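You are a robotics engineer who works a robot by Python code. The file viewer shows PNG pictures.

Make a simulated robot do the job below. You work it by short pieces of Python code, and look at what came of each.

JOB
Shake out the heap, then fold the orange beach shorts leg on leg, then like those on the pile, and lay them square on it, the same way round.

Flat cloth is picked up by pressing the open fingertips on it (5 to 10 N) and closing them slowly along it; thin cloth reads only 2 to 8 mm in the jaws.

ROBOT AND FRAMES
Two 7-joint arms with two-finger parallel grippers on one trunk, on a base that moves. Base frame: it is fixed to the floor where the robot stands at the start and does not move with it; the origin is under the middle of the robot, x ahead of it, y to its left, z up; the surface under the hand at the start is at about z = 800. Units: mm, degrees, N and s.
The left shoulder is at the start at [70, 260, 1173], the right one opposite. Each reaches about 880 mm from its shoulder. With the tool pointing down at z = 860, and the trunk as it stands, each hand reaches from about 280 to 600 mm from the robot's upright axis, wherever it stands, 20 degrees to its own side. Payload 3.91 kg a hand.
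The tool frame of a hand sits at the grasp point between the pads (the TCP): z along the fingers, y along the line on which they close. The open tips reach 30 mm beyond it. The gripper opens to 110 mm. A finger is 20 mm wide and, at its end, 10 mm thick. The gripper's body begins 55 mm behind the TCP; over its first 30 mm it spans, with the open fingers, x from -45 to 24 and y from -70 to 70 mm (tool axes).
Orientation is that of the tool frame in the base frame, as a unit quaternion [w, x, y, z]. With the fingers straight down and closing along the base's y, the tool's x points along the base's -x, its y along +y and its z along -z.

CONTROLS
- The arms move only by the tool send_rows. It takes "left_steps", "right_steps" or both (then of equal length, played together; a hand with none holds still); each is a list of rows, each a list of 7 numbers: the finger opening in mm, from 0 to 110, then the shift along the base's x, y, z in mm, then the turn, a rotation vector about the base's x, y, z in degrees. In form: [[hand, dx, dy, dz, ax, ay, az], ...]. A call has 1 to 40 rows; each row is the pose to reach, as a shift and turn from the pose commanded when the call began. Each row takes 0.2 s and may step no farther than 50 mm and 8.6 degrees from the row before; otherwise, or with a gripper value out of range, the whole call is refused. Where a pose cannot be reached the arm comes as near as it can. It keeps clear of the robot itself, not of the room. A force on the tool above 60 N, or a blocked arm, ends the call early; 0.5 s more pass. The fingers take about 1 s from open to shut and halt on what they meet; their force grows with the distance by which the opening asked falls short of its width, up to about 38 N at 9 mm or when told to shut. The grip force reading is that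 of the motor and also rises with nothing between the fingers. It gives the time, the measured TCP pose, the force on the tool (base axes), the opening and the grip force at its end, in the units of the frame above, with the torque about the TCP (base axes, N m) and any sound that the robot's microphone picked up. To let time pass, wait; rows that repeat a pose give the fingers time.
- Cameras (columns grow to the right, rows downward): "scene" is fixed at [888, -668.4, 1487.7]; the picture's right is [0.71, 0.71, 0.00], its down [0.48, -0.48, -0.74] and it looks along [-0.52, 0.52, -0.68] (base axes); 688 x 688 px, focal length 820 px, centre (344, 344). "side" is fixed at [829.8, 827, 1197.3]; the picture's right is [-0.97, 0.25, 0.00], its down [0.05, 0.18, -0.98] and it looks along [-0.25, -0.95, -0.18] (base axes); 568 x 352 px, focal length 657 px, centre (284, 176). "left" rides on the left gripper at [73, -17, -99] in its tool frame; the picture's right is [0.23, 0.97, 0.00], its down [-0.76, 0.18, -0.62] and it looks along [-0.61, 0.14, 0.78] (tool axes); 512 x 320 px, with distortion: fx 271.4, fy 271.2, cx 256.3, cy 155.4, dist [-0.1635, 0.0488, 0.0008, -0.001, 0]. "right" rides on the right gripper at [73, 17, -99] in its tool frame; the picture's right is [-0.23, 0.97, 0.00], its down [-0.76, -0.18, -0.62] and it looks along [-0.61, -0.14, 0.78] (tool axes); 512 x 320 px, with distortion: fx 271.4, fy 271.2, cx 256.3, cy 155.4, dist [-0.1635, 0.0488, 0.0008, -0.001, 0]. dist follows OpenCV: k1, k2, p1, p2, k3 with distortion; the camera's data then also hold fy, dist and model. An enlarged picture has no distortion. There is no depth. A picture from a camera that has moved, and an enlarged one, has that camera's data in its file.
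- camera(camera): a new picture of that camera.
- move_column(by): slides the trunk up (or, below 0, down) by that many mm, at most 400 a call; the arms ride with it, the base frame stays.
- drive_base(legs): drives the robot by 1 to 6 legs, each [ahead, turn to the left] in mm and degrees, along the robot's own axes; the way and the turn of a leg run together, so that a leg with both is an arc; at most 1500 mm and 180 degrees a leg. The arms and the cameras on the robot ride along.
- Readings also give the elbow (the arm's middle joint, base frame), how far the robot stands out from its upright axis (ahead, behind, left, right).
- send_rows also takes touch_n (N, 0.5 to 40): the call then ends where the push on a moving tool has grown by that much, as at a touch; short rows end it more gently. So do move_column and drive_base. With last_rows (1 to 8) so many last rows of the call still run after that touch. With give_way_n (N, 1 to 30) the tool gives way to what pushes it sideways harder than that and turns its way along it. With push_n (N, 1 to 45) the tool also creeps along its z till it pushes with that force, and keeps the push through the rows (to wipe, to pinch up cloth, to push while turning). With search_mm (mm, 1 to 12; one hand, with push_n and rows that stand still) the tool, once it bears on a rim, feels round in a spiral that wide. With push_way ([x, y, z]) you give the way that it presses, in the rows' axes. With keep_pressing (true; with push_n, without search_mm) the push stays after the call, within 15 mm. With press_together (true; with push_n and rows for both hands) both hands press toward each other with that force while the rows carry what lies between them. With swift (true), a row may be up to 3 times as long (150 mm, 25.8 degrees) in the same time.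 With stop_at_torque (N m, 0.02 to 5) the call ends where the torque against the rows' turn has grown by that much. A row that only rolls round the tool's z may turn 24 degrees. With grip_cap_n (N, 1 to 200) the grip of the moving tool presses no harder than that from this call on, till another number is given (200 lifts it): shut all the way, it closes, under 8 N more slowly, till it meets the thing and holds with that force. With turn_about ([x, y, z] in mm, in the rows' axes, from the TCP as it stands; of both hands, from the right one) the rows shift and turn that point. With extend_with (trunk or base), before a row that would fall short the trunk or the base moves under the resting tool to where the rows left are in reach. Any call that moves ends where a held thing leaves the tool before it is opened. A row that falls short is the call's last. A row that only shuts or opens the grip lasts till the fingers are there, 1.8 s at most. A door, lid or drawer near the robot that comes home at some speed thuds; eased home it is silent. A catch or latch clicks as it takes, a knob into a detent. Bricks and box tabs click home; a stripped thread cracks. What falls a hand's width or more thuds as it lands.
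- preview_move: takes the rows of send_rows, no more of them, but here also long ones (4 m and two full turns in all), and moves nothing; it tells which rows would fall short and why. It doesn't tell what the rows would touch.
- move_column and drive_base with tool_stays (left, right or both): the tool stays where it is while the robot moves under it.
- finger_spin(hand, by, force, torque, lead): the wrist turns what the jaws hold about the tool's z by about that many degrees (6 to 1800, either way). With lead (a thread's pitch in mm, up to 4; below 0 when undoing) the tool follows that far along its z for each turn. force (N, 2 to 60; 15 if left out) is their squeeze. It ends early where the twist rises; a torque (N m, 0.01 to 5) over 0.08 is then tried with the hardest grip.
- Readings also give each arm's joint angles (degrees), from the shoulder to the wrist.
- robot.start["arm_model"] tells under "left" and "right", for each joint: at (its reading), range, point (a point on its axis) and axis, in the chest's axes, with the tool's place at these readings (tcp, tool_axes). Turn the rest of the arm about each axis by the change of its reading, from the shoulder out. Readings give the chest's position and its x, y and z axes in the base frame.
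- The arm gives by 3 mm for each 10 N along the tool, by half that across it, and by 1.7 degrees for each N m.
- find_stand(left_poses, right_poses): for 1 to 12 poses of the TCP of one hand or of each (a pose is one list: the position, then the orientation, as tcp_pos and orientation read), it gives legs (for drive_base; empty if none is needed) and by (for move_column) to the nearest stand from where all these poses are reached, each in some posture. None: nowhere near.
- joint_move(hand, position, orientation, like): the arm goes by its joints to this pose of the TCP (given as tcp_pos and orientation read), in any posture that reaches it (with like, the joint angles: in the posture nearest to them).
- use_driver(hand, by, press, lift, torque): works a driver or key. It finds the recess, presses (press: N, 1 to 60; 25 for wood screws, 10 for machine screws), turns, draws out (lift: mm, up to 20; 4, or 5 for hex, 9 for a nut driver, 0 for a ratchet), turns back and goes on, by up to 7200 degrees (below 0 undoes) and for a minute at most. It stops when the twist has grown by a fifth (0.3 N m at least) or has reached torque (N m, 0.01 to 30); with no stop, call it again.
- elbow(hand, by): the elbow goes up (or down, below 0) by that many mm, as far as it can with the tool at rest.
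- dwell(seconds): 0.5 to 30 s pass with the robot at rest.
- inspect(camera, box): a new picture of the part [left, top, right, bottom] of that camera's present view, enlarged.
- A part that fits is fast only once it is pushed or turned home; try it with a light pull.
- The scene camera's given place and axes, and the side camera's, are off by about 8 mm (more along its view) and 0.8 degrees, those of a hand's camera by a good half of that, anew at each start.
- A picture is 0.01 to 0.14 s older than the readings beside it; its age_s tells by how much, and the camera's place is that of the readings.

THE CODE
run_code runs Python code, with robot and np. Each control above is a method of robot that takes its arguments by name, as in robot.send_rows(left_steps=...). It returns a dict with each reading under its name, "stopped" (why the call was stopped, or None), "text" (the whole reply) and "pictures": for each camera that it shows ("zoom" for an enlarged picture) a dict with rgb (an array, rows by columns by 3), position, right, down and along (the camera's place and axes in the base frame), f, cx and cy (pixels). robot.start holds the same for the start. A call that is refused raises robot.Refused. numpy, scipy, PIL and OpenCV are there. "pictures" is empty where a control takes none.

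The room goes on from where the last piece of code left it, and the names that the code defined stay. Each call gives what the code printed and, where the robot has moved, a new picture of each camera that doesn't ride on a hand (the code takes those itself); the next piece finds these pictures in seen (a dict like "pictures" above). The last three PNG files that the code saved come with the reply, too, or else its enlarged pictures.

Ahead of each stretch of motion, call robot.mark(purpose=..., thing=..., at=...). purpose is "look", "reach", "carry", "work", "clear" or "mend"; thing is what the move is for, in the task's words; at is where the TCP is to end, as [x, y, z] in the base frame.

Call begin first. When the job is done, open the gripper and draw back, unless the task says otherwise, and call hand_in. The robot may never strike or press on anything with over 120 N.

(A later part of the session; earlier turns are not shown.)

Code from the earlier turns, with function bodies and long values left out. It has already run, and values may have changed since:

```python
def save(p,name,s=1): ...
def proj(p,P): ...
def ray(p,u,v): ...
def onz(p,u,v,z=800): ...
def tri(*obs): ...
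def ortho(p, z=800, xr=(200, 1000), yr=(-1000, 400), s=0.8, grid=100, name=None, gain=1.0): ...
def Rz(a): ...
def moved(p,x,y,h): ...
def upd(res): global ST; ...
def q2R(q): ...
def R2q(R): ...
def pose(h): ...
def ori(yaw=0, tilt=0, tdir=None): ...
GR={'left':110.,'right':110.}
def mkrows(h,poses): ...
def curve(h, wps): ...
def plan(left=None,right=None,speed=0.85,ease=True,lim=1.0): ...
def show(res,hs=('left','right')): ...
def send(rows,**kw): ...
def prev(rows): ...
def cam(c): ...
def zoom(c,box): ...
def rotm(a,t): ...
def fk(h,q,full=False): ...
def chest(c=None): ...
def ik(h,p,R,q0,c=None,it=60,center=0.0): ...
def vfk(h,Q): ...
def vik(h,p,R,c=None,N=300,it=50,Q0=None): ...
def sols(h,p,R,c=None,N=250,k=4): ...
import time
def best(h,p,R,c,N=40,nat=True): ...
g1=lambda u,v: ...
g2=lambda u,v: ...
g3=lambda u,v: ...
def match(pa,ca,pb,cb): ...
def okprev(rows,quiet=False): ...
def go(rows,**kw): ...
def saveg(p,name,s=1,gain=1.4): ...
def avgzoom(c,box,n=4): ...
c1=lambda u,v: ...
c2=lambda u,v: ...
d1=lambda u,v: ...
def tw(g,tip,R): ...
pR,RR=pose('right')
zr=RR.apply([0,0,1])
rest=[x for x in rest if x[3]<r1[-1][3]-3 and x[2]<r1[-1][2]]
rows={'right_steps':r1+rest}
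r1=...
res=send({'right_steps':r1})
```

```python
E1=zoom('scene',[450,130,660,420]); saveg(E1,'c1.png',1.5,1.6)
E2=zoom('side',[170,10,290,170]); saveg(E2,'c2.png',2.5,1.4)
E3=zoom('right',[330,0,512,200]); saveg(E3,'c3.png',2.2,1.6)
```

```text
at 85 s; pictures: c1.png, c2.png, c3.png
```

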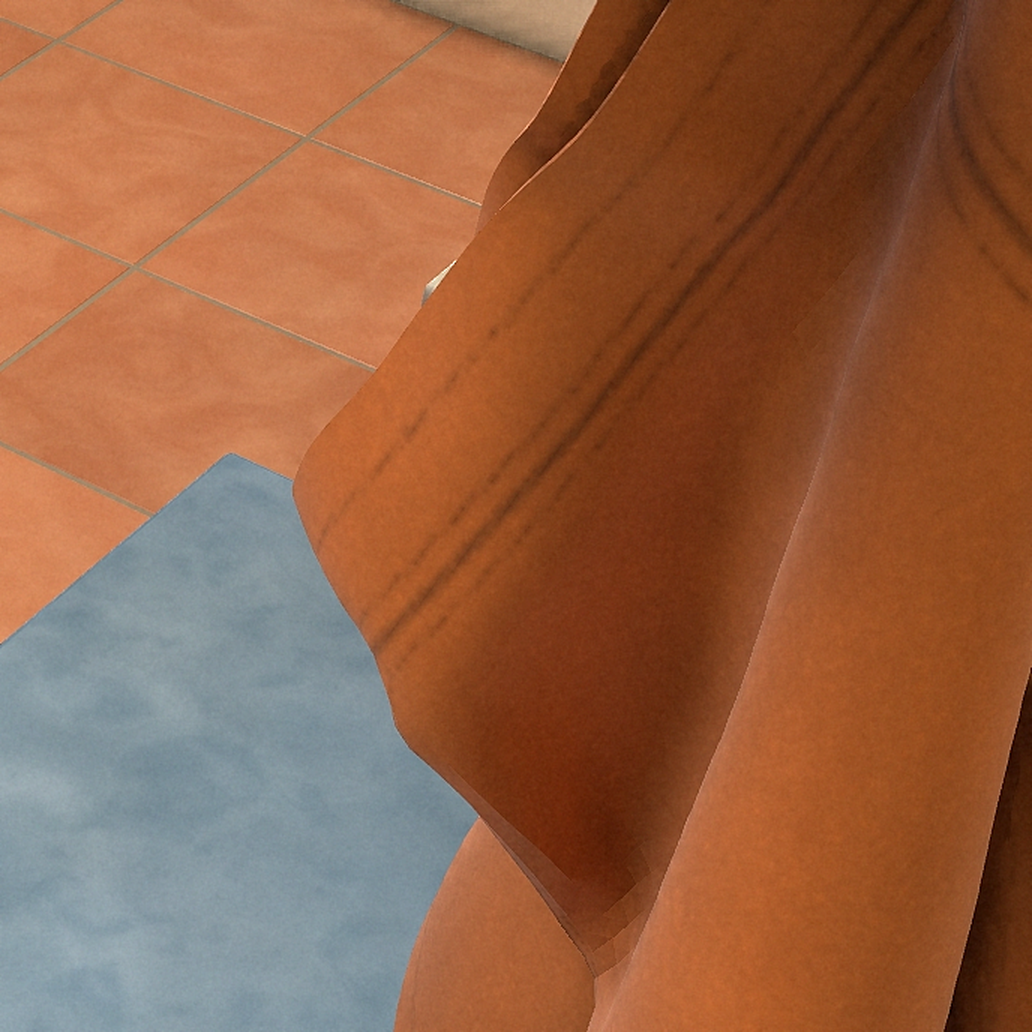

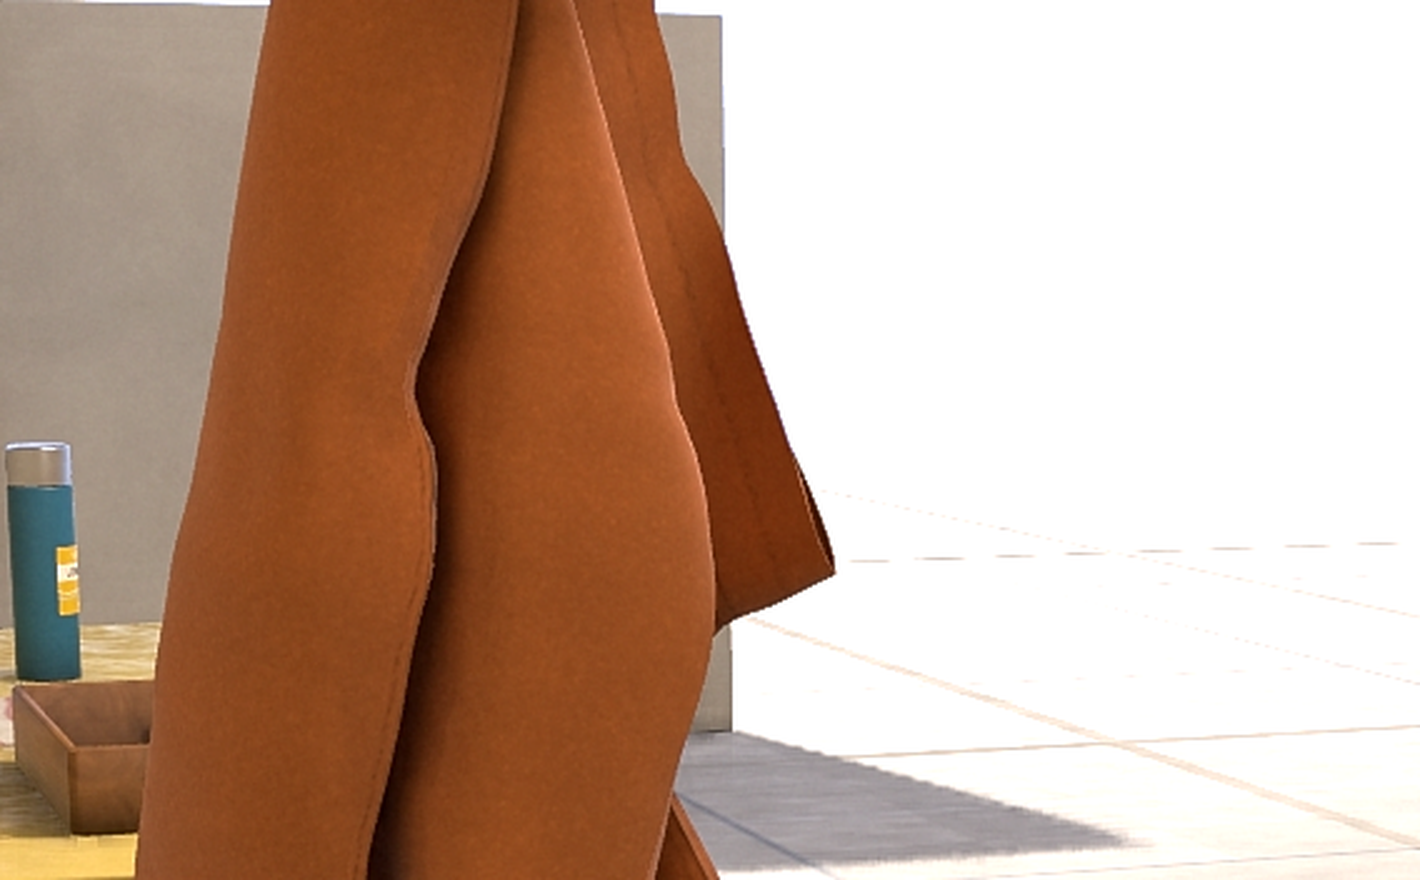

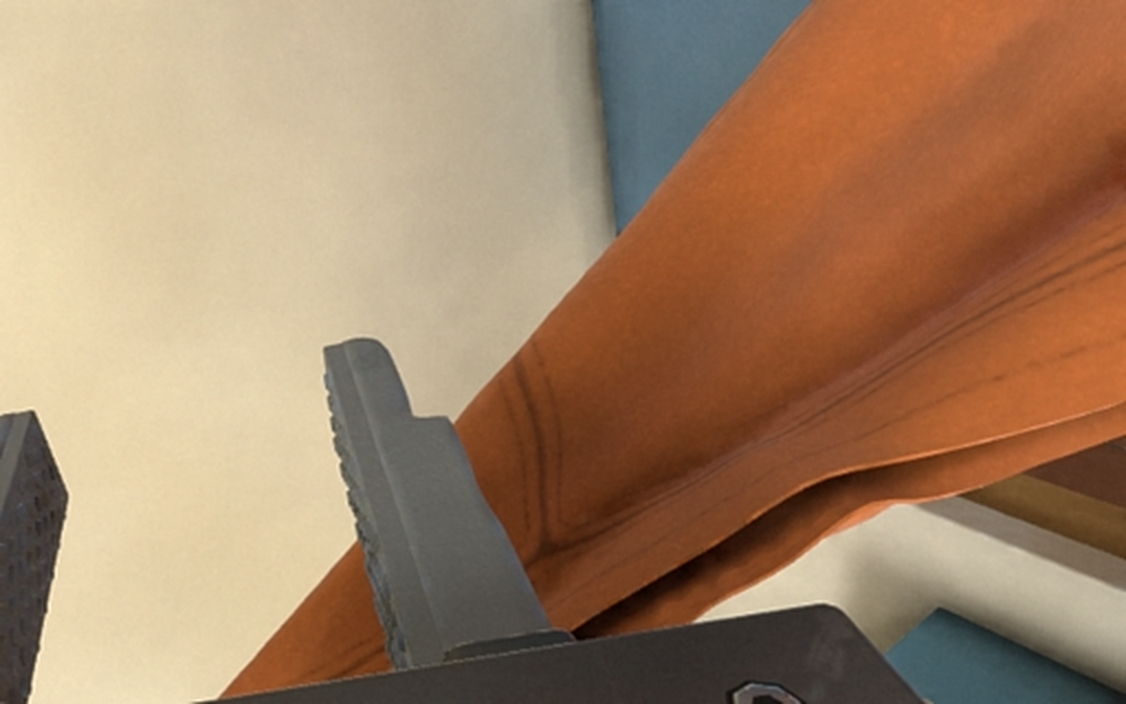

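```python
e1=lambda u,v:(E1,u/1.5,v/1.5); e2=lambda u,v:(E2,u/2.5,v/2.5)
print('corner',tri(e1(295,485),e2(835,573)))
match(e1,[(330,575),(372,655),(398,730)],e2,[(835,573),(770,605),(725,625),(690,650)])
match(e1,[(375,375),(480,230),(600,105),(665,0)],e2,[(835,573),(795,450),(725,240),(680,150),(655,0)])
sols('right',[560,-270,1075],ori(30,90)); sols('right',[600,-250,1075],ori(30,100)); sols('right',[600,-250,1075],ori(-60,100,30)); sols('right',[600,-250,1075],ori(120,100,30))
```

```text
corner (array([ 604.3, -233. , 1099.8]), [3.1, 3.1])
(330, 575) (array([ 619. , -240.3, 1090.8]), [0.1, 0.1])
(372, 655) (array([ 636.4, -246.6, 1082.2]), [0.0, 0.0])
(398, 730) (array([ 648.5, -252.4, 1073.1]), [1.0, 1.0])
(375, 375) (array([ 619.9, -236. , 1141.1]), [0.3, 0.3])
(480, 230) (array([ 634.1, -229.9, 1179.8]), [0.1, 0.1])
(600, 105) (array([ 646.9, -216.3, 1206.6]), [0.1, 0.1])
(665, 0) (array([ 655.9, -217.3, 1232.1]), [0.0, 0.0])
    [ 16.  29. -86. 118.  57. -15.  10.] margin 26 elbow [ 316. -637. 1086.]
    [-12.  15. -39. 119.  14. -11.   1.] margin 25 elbow [ 160. -565. 1051.]
    [-23. -14.  -1. 119. -32. -12.  -9.] margin 9 elbow [  95. -394. 1069.]
    [ 11.  23. -72. 106.  45.  -1.  15.] margin 38 elbow [ 298. -601. 1067.]
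    [-11.   4. -27. 107.  -1.   4.  -2.] margin 27 elbow [ 167. -497. 1041.]
    [  39.   21. -117.  101.   84.  -14.   26.] margin 0 elbow [ 435. -583. 1126.]
    [ 11.  23. -71. 106.  45.  -1. 104.] margin 38 elbow [ 297. -600. 1067.]
    [-11.   4. -27. 107.  -0.   4.  89.] margin 27 elbow [ 168. -499. 1041.]
    [  38.   21. -116.  101.   83.  -14.  115.] margin 1 elbow [ 431. -585. 1125.]
    [  8.  22. -66. 106.  40.   0. -77.] margin 38 elbow [ 280. -595. 1061.]
    [-13.   1. -22. 107.  -6.   4. -93.] margin 24 elbow [ 158. -479. 1042.]
    [  36.   22. -112.  102.   79.  -12.  -65.] margin 5 elbow [ 420. -591. 1119.]
at 85 s; pictures: none, as the robot has not moved
```

```python
T=np.array([642,-241,1101.])
for hd,tl in [(10,72),(20,75),(20,85)]:
    Rr=ori(hd,tl); zr=Rr.apply([0,0,1]); print(hd,tl,(T-95*zr).round(0))
    sols('right',T-95*zr,Rr); sols('right',T-30*zr,Rr)
    okprev(plan(right=[(60,[690,-430,1240],ori(70,68,18)),(65,[610,-370,1140],ori(40,72,22)),(70,T-95*zr,Rr),(70,T-30*zr,Rr)]))
```

```text
10 72 [ 553. -257. 1130.]
    [ -8.  -7. -55. 132.  65. -35. -46.] margin 12 elbow [ 177. -417. 1046.]
    [  4.  -2. -55. 120.  64. -39. -31.] margin 20 elbow [ 253. -444. 1043.]
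    [  81.    7. -131.  122.   -7. -105.  136.] margin 10 elbow [ 585. -489. 1341.]
    [  58.   15.  -95.  121.  -59. -108.  148.] margin 7 elbow [ 532. -537. 1220.]
14 rows: every row is in reach
20 75 [ 556. -272. 1126.]
    [-21. -11. -26. 134.  11. -41. -25.] margin 10 elbow [ 101. -401. 1065.]
    [  1.  12. -62. 134.  60. -41. -27.] margin 10 elbow [ 233. -532. 1042.]
    [  47.   20.  -85.  134.  -82. -113.  153.] margin 2 elbow [ 485. -571. 1168.]
    [  85.    2. -141.  134.  -20. -114.  155.] margin 1 elbow [ 588. -464. 1364.]
    [ 16.  15. -71. 122.  62. -44.  -9.] margin 22 elbow [ 329. -551. 1063.]
    [-10.  -9. -28. 123.  15. -40. -20.] margin 14 elbow [ 170. -411. 1048.]
    [  85.    5. -134.  123.  -37. -102.  165.] margin 7 elbow [ 588. -476. 1362.]
14 rows: every row is in reach
20 85 [ 553. -273. 1109.]
    [  8.  21. -78. 127.  66. -24. -11.] margin 17 elbow [ 277. -586. 1058.]
    [-19.   3. -36. 128.  19. -22. -15.] margin 16 elbow [ 116. -487. 1051.]
    [ 13.  17. -71. 117.  56. -28.  -2.] margin 27 elbow [ 311. -564. 1060.]
    [-12.  -5. -28. 119.  11. -24. -14.] margin 18 elbow [ 161. -437. 1045.]
    [  86.   -4. -147.  118.  -29. -113.  171.] margin 0 elbow [ 584. -423. 1363.]
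14 rows: every row is in reach
at 85 s; pictures: scene, side
```

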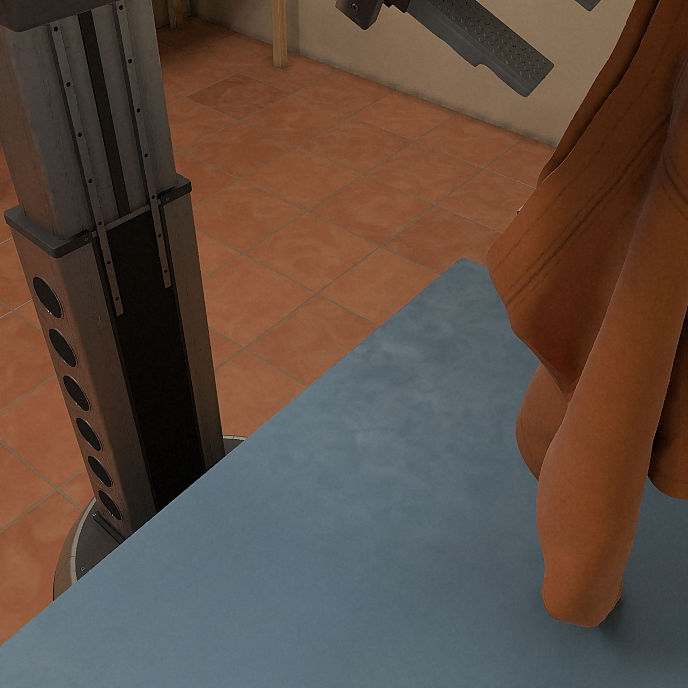

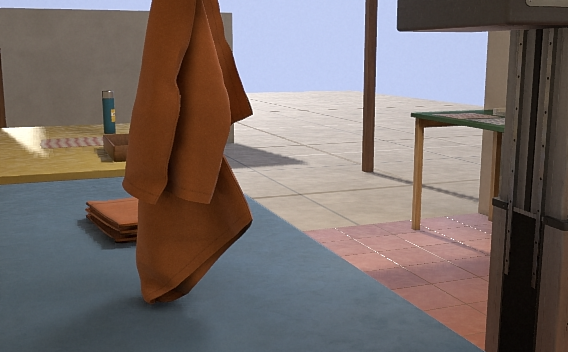

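```python
Rr=ori(15,74); zr=Rr.apply([0,0,1])
robot.mark(purpose='reach',thing='shorts: second waistband corner',at=(T-30*zr).tolist())
if go(plan(right=[(60,[690,-430,1240],ori(70,68,18)),(65,[600,-365,1140],ori(38,72,20)),(76,T-100*zr,Rr)])):
    time.sleep(2)
    F3=zoom('right',[140,0,380,190]); saveg(F3,'c3.png',2.2,1.5)
    F1=zoom('scene',[400,130,660,420]); saveg(F1,'c1.png',1.5,1.6)
    F2=zoom('side',[190,10,330,170]); saveg(F2,'c2.png',2,1.4)
```

```text
12 rows: every row is in reach
t 88.4 stopped None
left [693.4, -164.8, 1413.4] [0.614, 0.272, 0.704, -0.234] F [0.3, 0.5, -2.6] w 2.9 gf 38.5 q [84.3, 37.6, -70.8, 126.4, -30.9, -41.2, 104.3] el [500.0, 256.0, 1396.0]
right [548.8, -266.6, 1128.8] [0.598, -0.106, 0.791, 0.075] F [0.2, -0.4, 0.0] w 77.0 gf 0.1 q [-1.4, 4.4, -63.5, 134.2, 69.1, -37.1, -38.4] el [218.0, -485.0, 1038.0]
base [136.9, -226.1, 2.5] chest [132.8, -226.8, 1417.5]
right joints allow a turn about the tool's z of: [210.0, -130.0]
at 91 s; pictures: scene, side, c3.png, c1.png, c2.png
```

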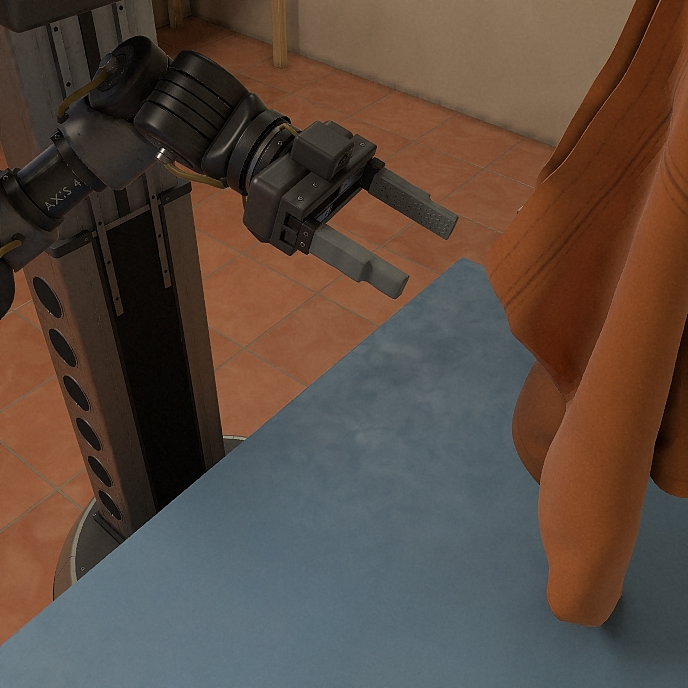

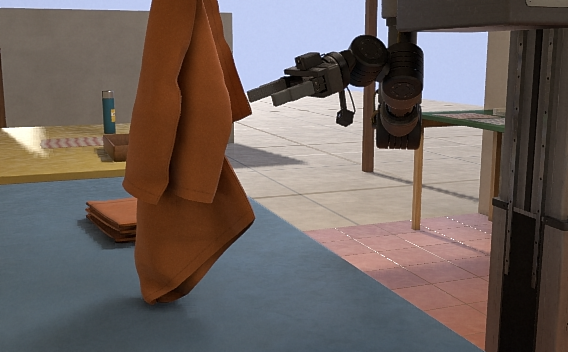

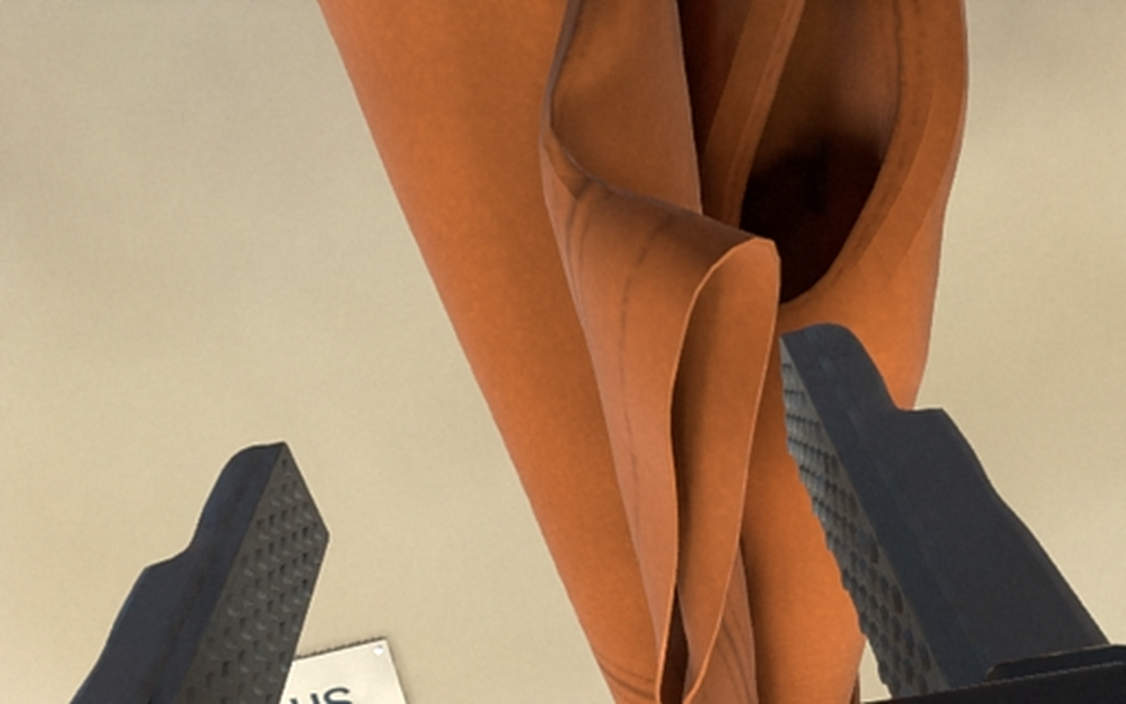

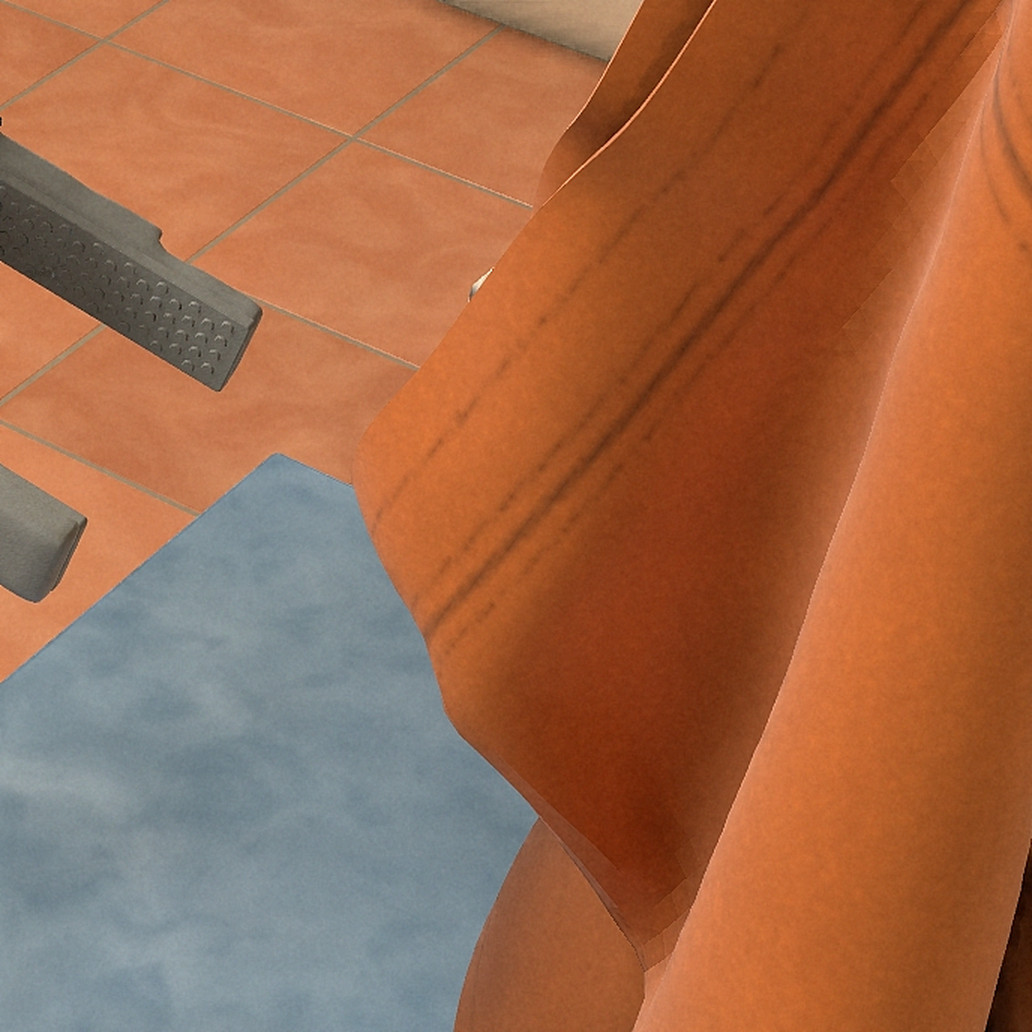

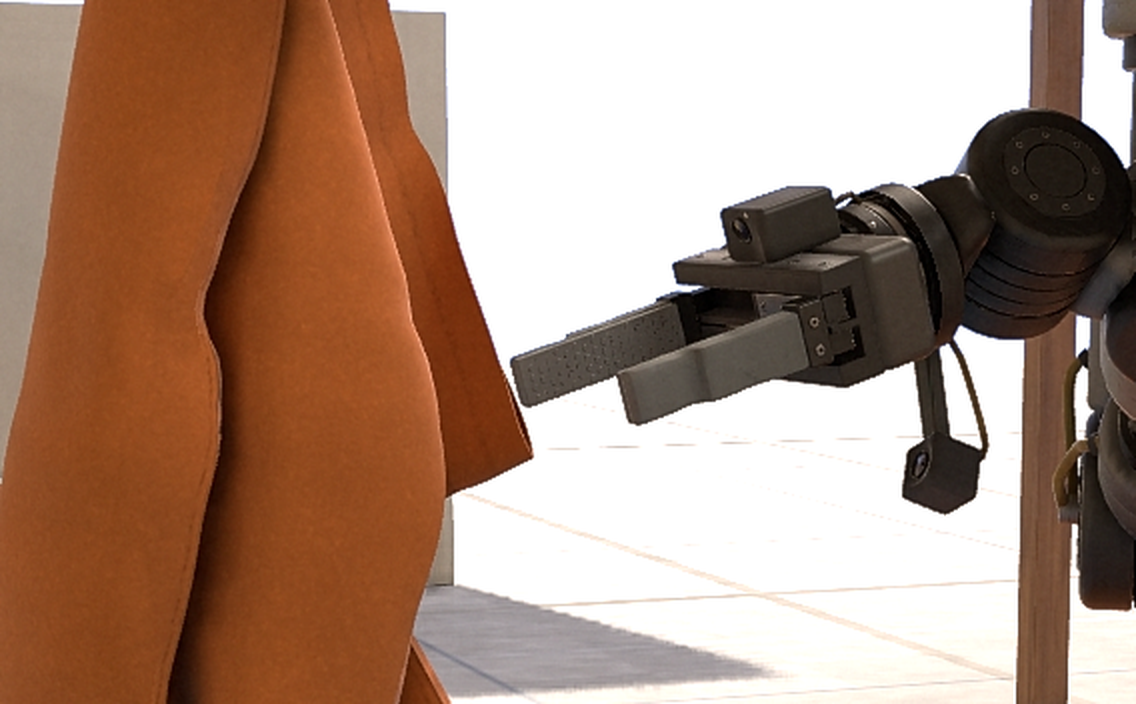

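```python
f1=lambda u,v:(F1,u/1.5,v/1.5); f2=lambda u,v:(F2,u/2,v/2); f3=lambda u,v:(F3,u/2.2,v/2.2)
Cn=tri(f3(762,240),f2(533,457),f1(355,470)); print(Cn, tri(f3(762,240),f2(533,457)), tri(f3(762,240),f1(355,470)))
Se=tri(f3(585,185),f1(425,635)); print(Se)
match(f3,[(778,300),(765,400),(742,540)],f2,[(533,457),(500,370),(440,175),(410,125)])
match(f3,[(695,300),(675,400),(676,540)],f1,[(355,470),(370,420),(440,340),(530,210),(610,140)])
pR,RR=pose('right')
for P in (Cn[0],Se[0]): print(RR.inv().apply(P-pR))
```

```text
(array([ 602.7, -215.8, 1098.7]), [7.5, 8.7, 7.6]) (array([ 614.2, -202.9, 1100.8]), [0.3, 0.3]) (array([ 593. , -214.1, 1095.7]), [3.6, 3.6])
(array([ 630.5, -234. , 1080.9]), [3.3, 3.3])
(778, 300) (array([ 619.4, -198.8, 1113.2]), [0.0, 0.0])
(765, 400) (array([ 627.7, -200.8, 1135.9]), [0.7, 0.7])
(742, 540) (array([ 636.1, -207.9, 1169.5]), [0.3, 0.3])
(695, 300) (array([ 599.7, -223. , 1106.7]), [0.0, 0.0])
(675, 400) (array([ 607.3, -227.5, 1125.1]), [0.2, 0.2])
(676, 540) (array([ 624.1, -227.3, 1160.7]), [0.3, 0.3])
[10.84377941 35.46032579 70.82963887]
[22.08749823 10.86414523 97.08847908]
at 91 s; pictures: none, as the robot has not moved
```

```python
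tgt=pR+RR.apply([-2,26,78])
robot.mark(purpose='reach',thing='shorts: second waistband corner',at=tgt.tolist())
rows=plan(right=[(84,pR+RR.apply([-1,26,28]),RR),(80,tgt,RR)],speed=0.5)
if go(rows):
    saveg(cam('right'),'r4.png',2,1.3)
    send({'right_steps':[[0,0,0,0,0,0,0]]})
    saveg(cam('right'),'r5.png',2,1.3)
```

```text
4 rows: every row is in reach
t 91.7 stopped None
left [693.8, -165.2, 1413.2] [0.614, 0.272, 0.703, -0.234] F [0.1, 0.7, -2.8] w 2.9 gf 37.9 q [84.3, 37.6, -70.8, 126.4, -30.9, -41.2, 104.3] el [500.0, 256.0, 1396.0]
right [616.3, -222.6, 1108.3] [0.596, -0.103, 0.792, 0.077] F [-0.2, -0.3, -0.2] w 80.3 gf 0.0 q [8.0, 1.8, -61.0, 117.9, 61.5, -40.1, -23.0] el [280.0, -466.0, 1044.0]
base [136.9, -226.1, 2.5] chest [133.2, -227.1, 1417.5]
right joints allow a turn about the tool's z of: [180.0, -150.0]
t 94.2 stopped None
left [693.3, -164.9, 1413.4] [0.613, 0.272, 0.703, -0.235] F [0.3, 0.5, -3.0] w 2.9 gf 38.0 q [84.3, 37.6, -70.8, 126.4, -30.9, -41.2, 104.3] el [500.0, 256.0, 1396.0]
right [615.3, -222.3, 1108.7] [0.595, -0.104, 0.793, 0.077] F [0.0, -0.1, -0.3] w 3.2 gf 29.6 q [7.9, 1.8, -61.0, 118.1, 61.5, -40.2, -23.1] el [279.0, -466.0, 1044.0]
base [136.9, -226.1, 2.5] chest [132.7, -227.0, 1417.5]
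right joints allow a turn about the tool's z of: [180.0, -150.0]
at 95 s; pictures: scene, side, r4.png, r5.png
```

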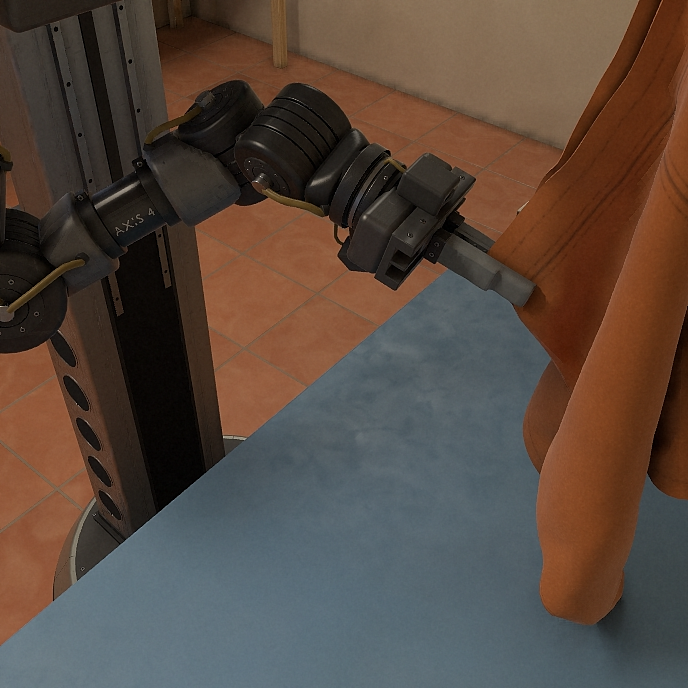

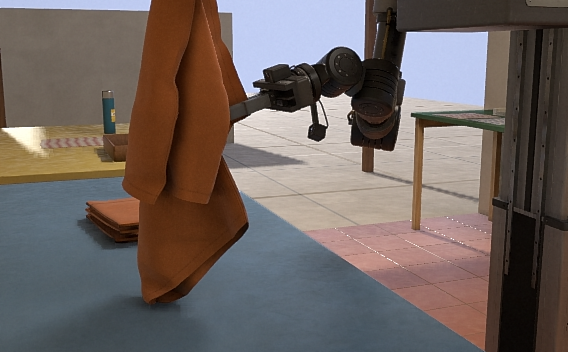

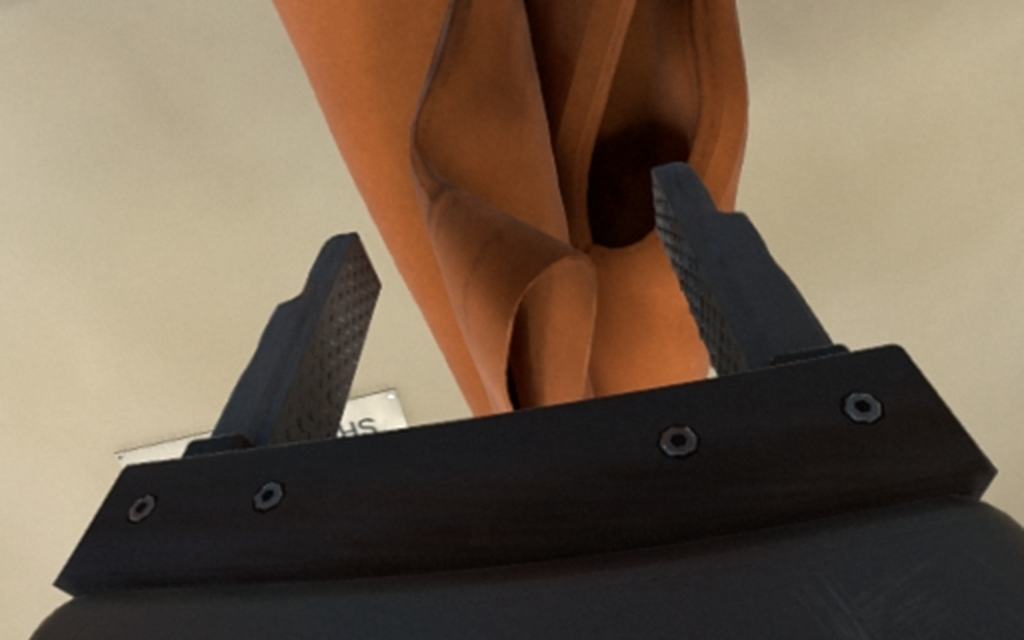

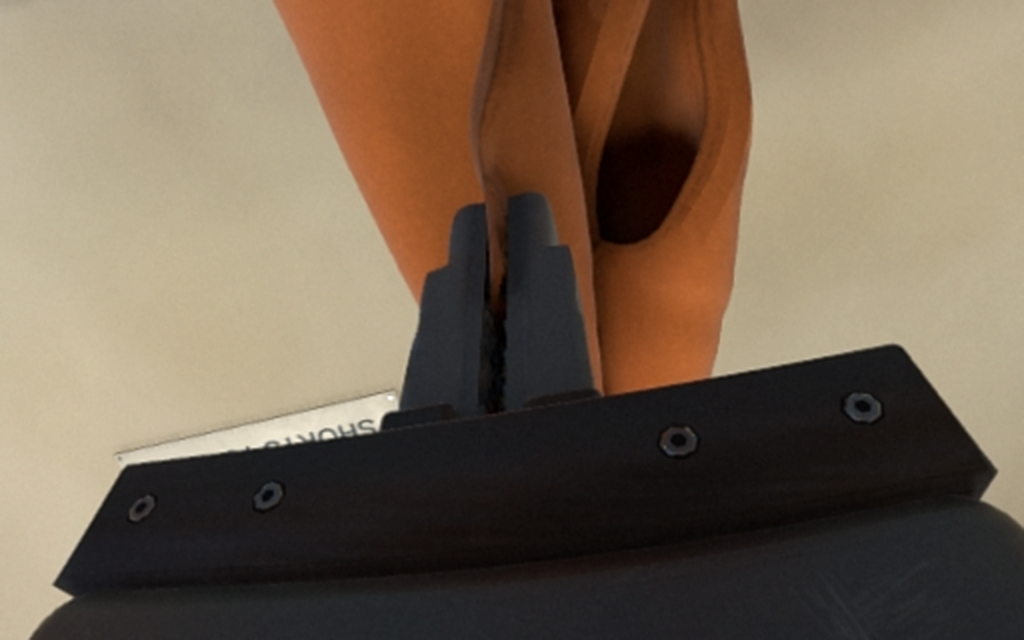

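```python
def tips(h): p,R=pose(h); return p+30*R.apply([0,0,1])
print(tips('left'),tips('right'),np.linalg.norm(tips('left')-tips('right')))
Lw=[tw(0,[730,-150,1400],ori(-47,82)),tw(0,[765,-100,1385],ori(-54,82)),tw(0,[790,-60,1370],ori(-60,82))]
Rw=[tw(0,[705,-325,1155],ori(45,72,17)),tw(0,[775,-385,1275],ori(78,70,18)),tw(0,[817,-369,1370],ori(105,70,18))]
rows=plan(left=Lw,right=Rw,speed=0.8)
robot.mark(purpose='work',thing='shorts: hold them open by the waistband',at=Rw[-1][1].tolist())
if go(rows):
    time.sleep(1)
    saveg(cam('left'),'l4.png',2,1.3); saveg(cam('right'),'r4.png',2,1.3)
```

```text
[ 715.33905775 -184.83266526 1409.28068099] [ 643.14022713 -214.9207285  1100.30547168] 318.72188920914124
13 rows: every row is in reach
t 99.6 stopped None
left [775.0, -34.2, 1374.9] [0.569, 0.377, 0.654, -0.327] F [0.2, 0.1, -1.5] w 2.9 gf 38.3 q [76.3, 50.0, -67.2, 98.3, -23.3, 13.5, 80.8] el [441.0, 317.0, 1366.0]
right [790.5, -377.5, 1379.9] [-0.472, 0.652, -0.497, 0.324] F [-0.1, 0.2, -1.5] w 3.2 gf 29.4 q [85.6, 39.9, -64.6, 115.9, -63.1, -48.8, 40.1] el [530.0, -693.1, 1407.0]
base [137.0, -226.1, 2.5] chest [133.0, -226.9, 1416.9]
left joints allow a turn about the tool's z of: [270.0, -100.0]
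right joints allow a turn about the tool's z of: [140.0, -220.0]
at 102 s; pictures: scene, side, l4.png, r4.png
```

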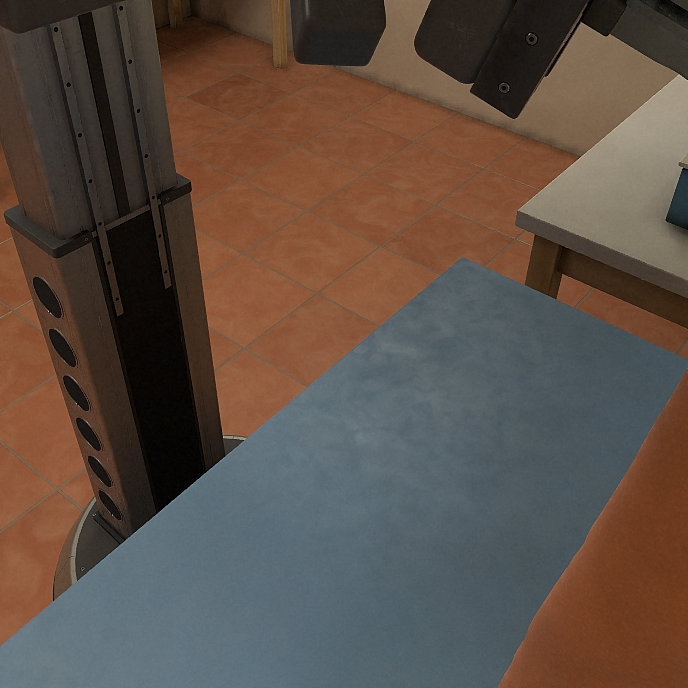

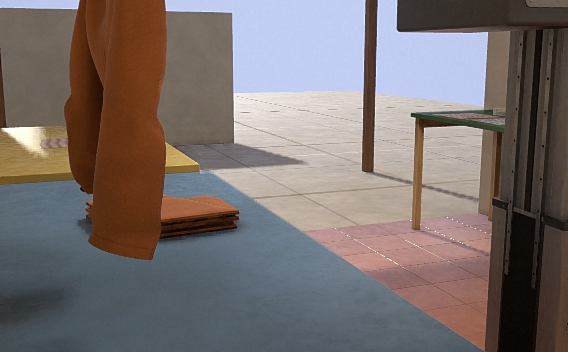

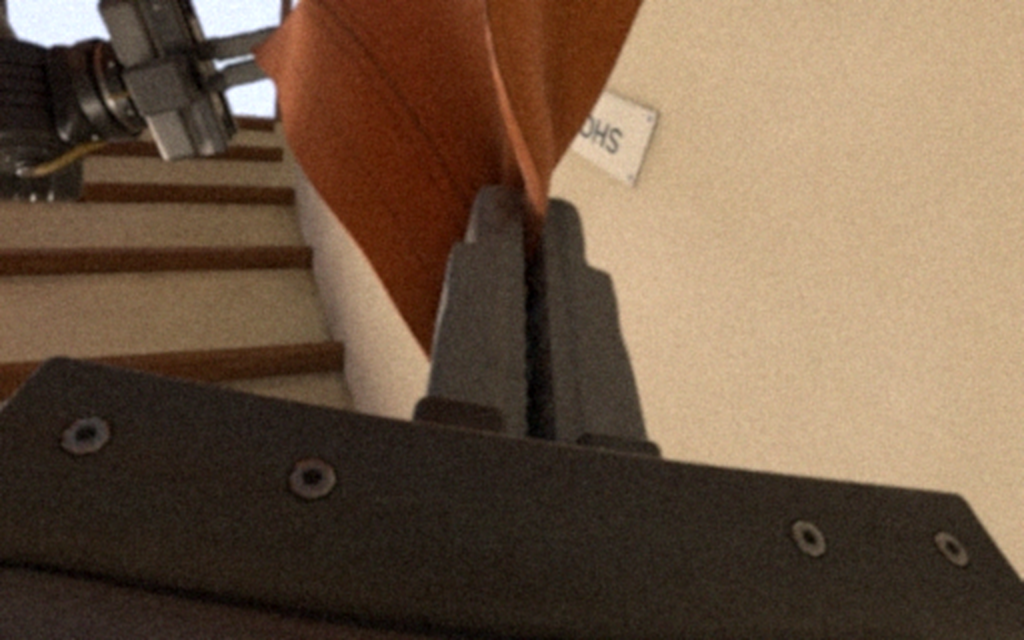

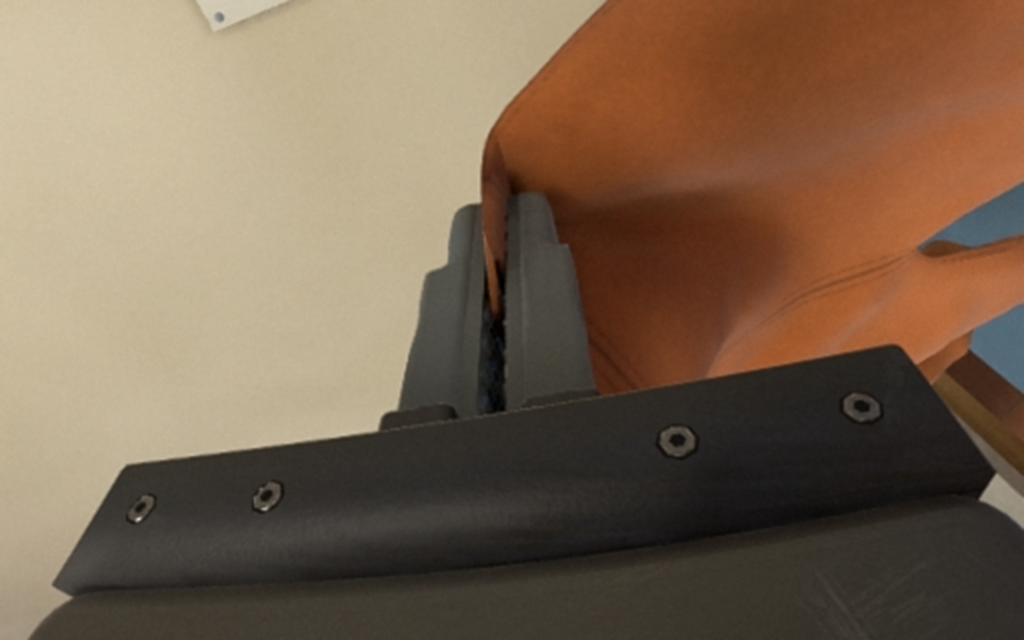

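```python
sh=[(15,25),(40,60),(-35,-50),(40,60),(-35,-50),(25,35),(10,0),(10,0)]
rows={'left_steps':[[0,dx,5,dz,0,0,0] for dx,dz in sh],'right_steps':[[0,dx+1,-5,dz,0,0,0] for dx,dz in sh]}
robot.mark(purpose='work',thing='shorts: shake them out',at=(pose('right')[0]+[11,-5,0]).tolist())
if go(rows,swift=True):
    time.sleep(2.5)
    saveg(zoom('side',[20,0,260,280]),'c2.png',2.2,1.4); saveg(cam('right'),'r4.png',2,1.3)
```

```text
8 rows: every row is in reach
t 106.0 stopped None
left [783.9, -28.9, 1375.5] [0.569, 0.377, 0.654, -0.327] F [0.3, 0.1, -1.9] w 2.9 gf 38.3 q [77.3, 49.5, -68.5, 95.7, -22.8, 15.4, 80.3] el [445.0, 315.0, 1370.0]
right [801.3, -382.3, 1380.6] [-0.472, 0.652, -0.497, 0.325] F [0.1, 0.3, -1.6] w 3.2 gf 28.8 q [85.0, 40.5, -64.7, 113.6, -59.5, -47.6, 35.7] el [527.0, -696.0, 1404.0]
base [136.9, -226.1, 2.5] chest [132.0, -226.8, 1417.7]
left joints allow a turn about the tool's z of: [270.0, -100.0]
right joints allow a turn about the tool's z of: [140.0, -220.0]
at 110 s; pictures: scene, side, c2.png, r4.png
```

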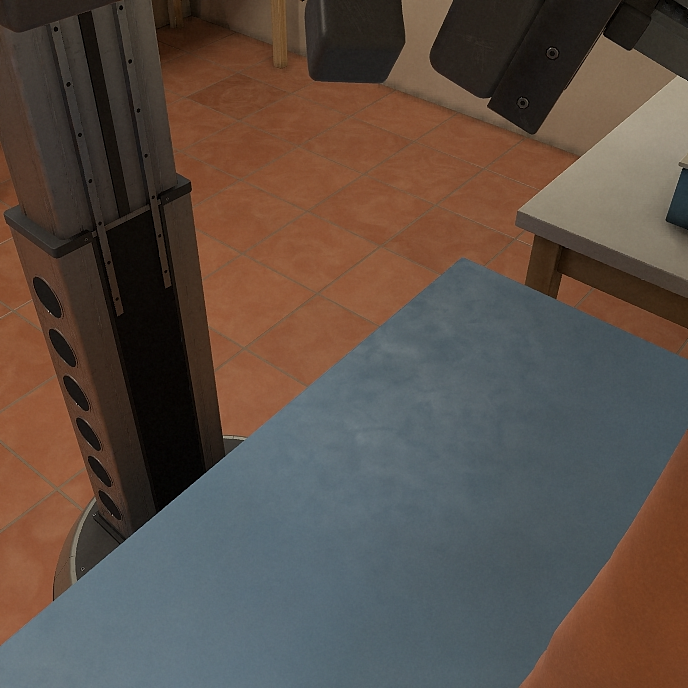

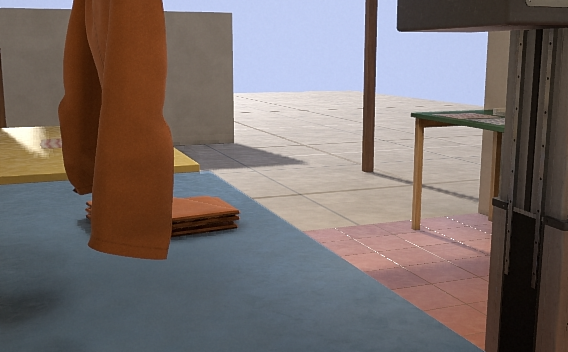

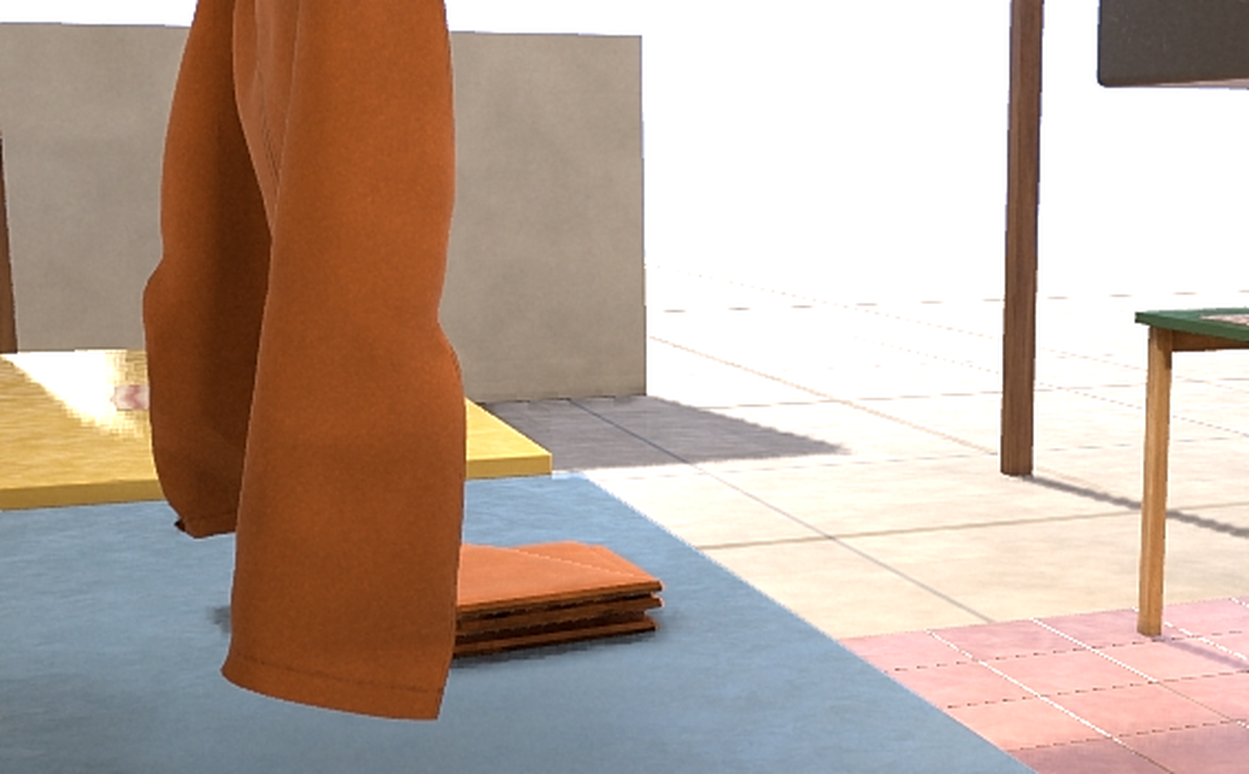

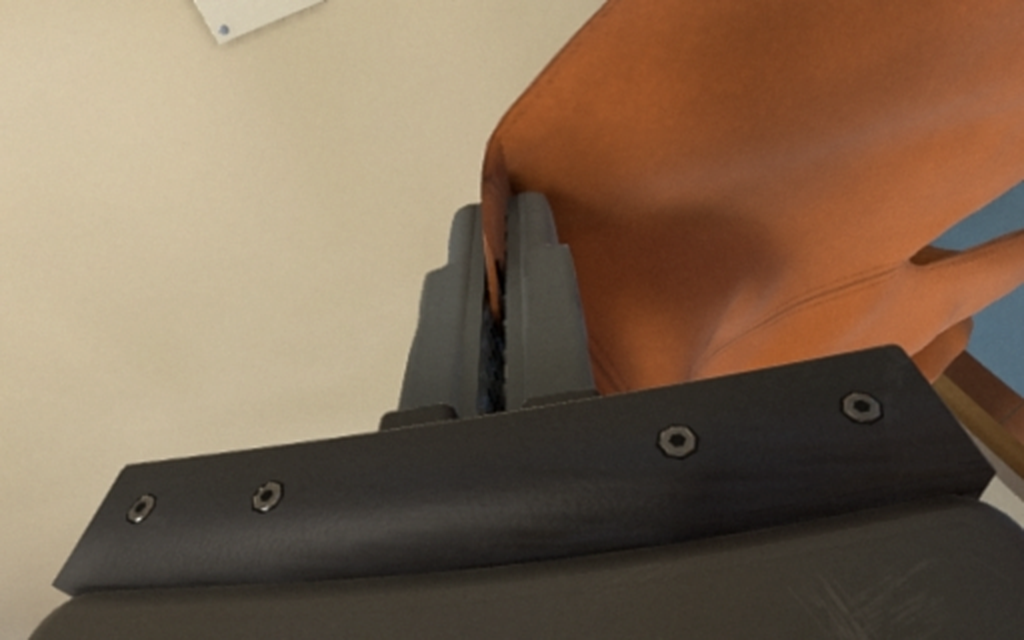

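```python
def pair(cx,cy,z,span=323,phi=5):
    n=np.array([-np.sin(np.radians(phi)),np.cos(np.radians(phi)),0]); c=np.array([cx,cy,z],float)
    return c+n*span/2,c-n*span/2
print(np.linalg.norm(tips('left')-tips('right')))
a,b=pair(880,-198,1345,321); a2,b2=pair(950,-188,1315,323)
Lw=[tw(0,a,ori(-105,79,-59)),tw(0,a2,ori(-148,75,-58))]
Rw=[tw(0,b,ori(103,70,15)),tw(0,b2,ori(100,68,12))]
rows=plan(left=Lw,right=Rw,speed=0.85)
robot.mark(purpose='carry',thing='shorts: lay them out flat',at=Rw[-1][1].tolist())
if go(rows):
    time.sleep(2.5)
    saveg(zoom('side',[0,0,200,330]),'c2.png',2.2,1.4); saveg(cam('right'),'r4.png',2,1.3); saveg(cam('left'),'l4.png',2,1.3)
```

```text
320.2832295243447
13 rows: every row is in reach
t 114.7 stopped None
left [921.0, -3.2, 1322.3] [0.584, 0.763, 0.222, 0.165] F [0.1, 0.0, -1.4] w 2.9 gf 37.9 q [89.6, 31.5, -95.6, 52.6, -12.1, 38.4, -7.6] el [523.0, 220.0, 1413.0]
right [937.8, -354.7, 1326.0] [-0.443, 0.635, -0.533, 0.341] F [0.2, 0.1, -1.6] w 3.2 gf 28.7 q [81.0, 27.1, -70.0, 80.1, -34.7, -43.6, 8.8] el [566.0, -616.0, 1373.0]
base [137.0, -226.1, 2.5] chest [133.1, -227.2, 1417.7]
left joints allow a turn about the tool's z of: [210.0, -240.0]
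right joints allow a turn about the tool's z of: [260.0, -230.0]
at 119 s; pictures: scene, side, c2.png, r4.png, l4.png
```

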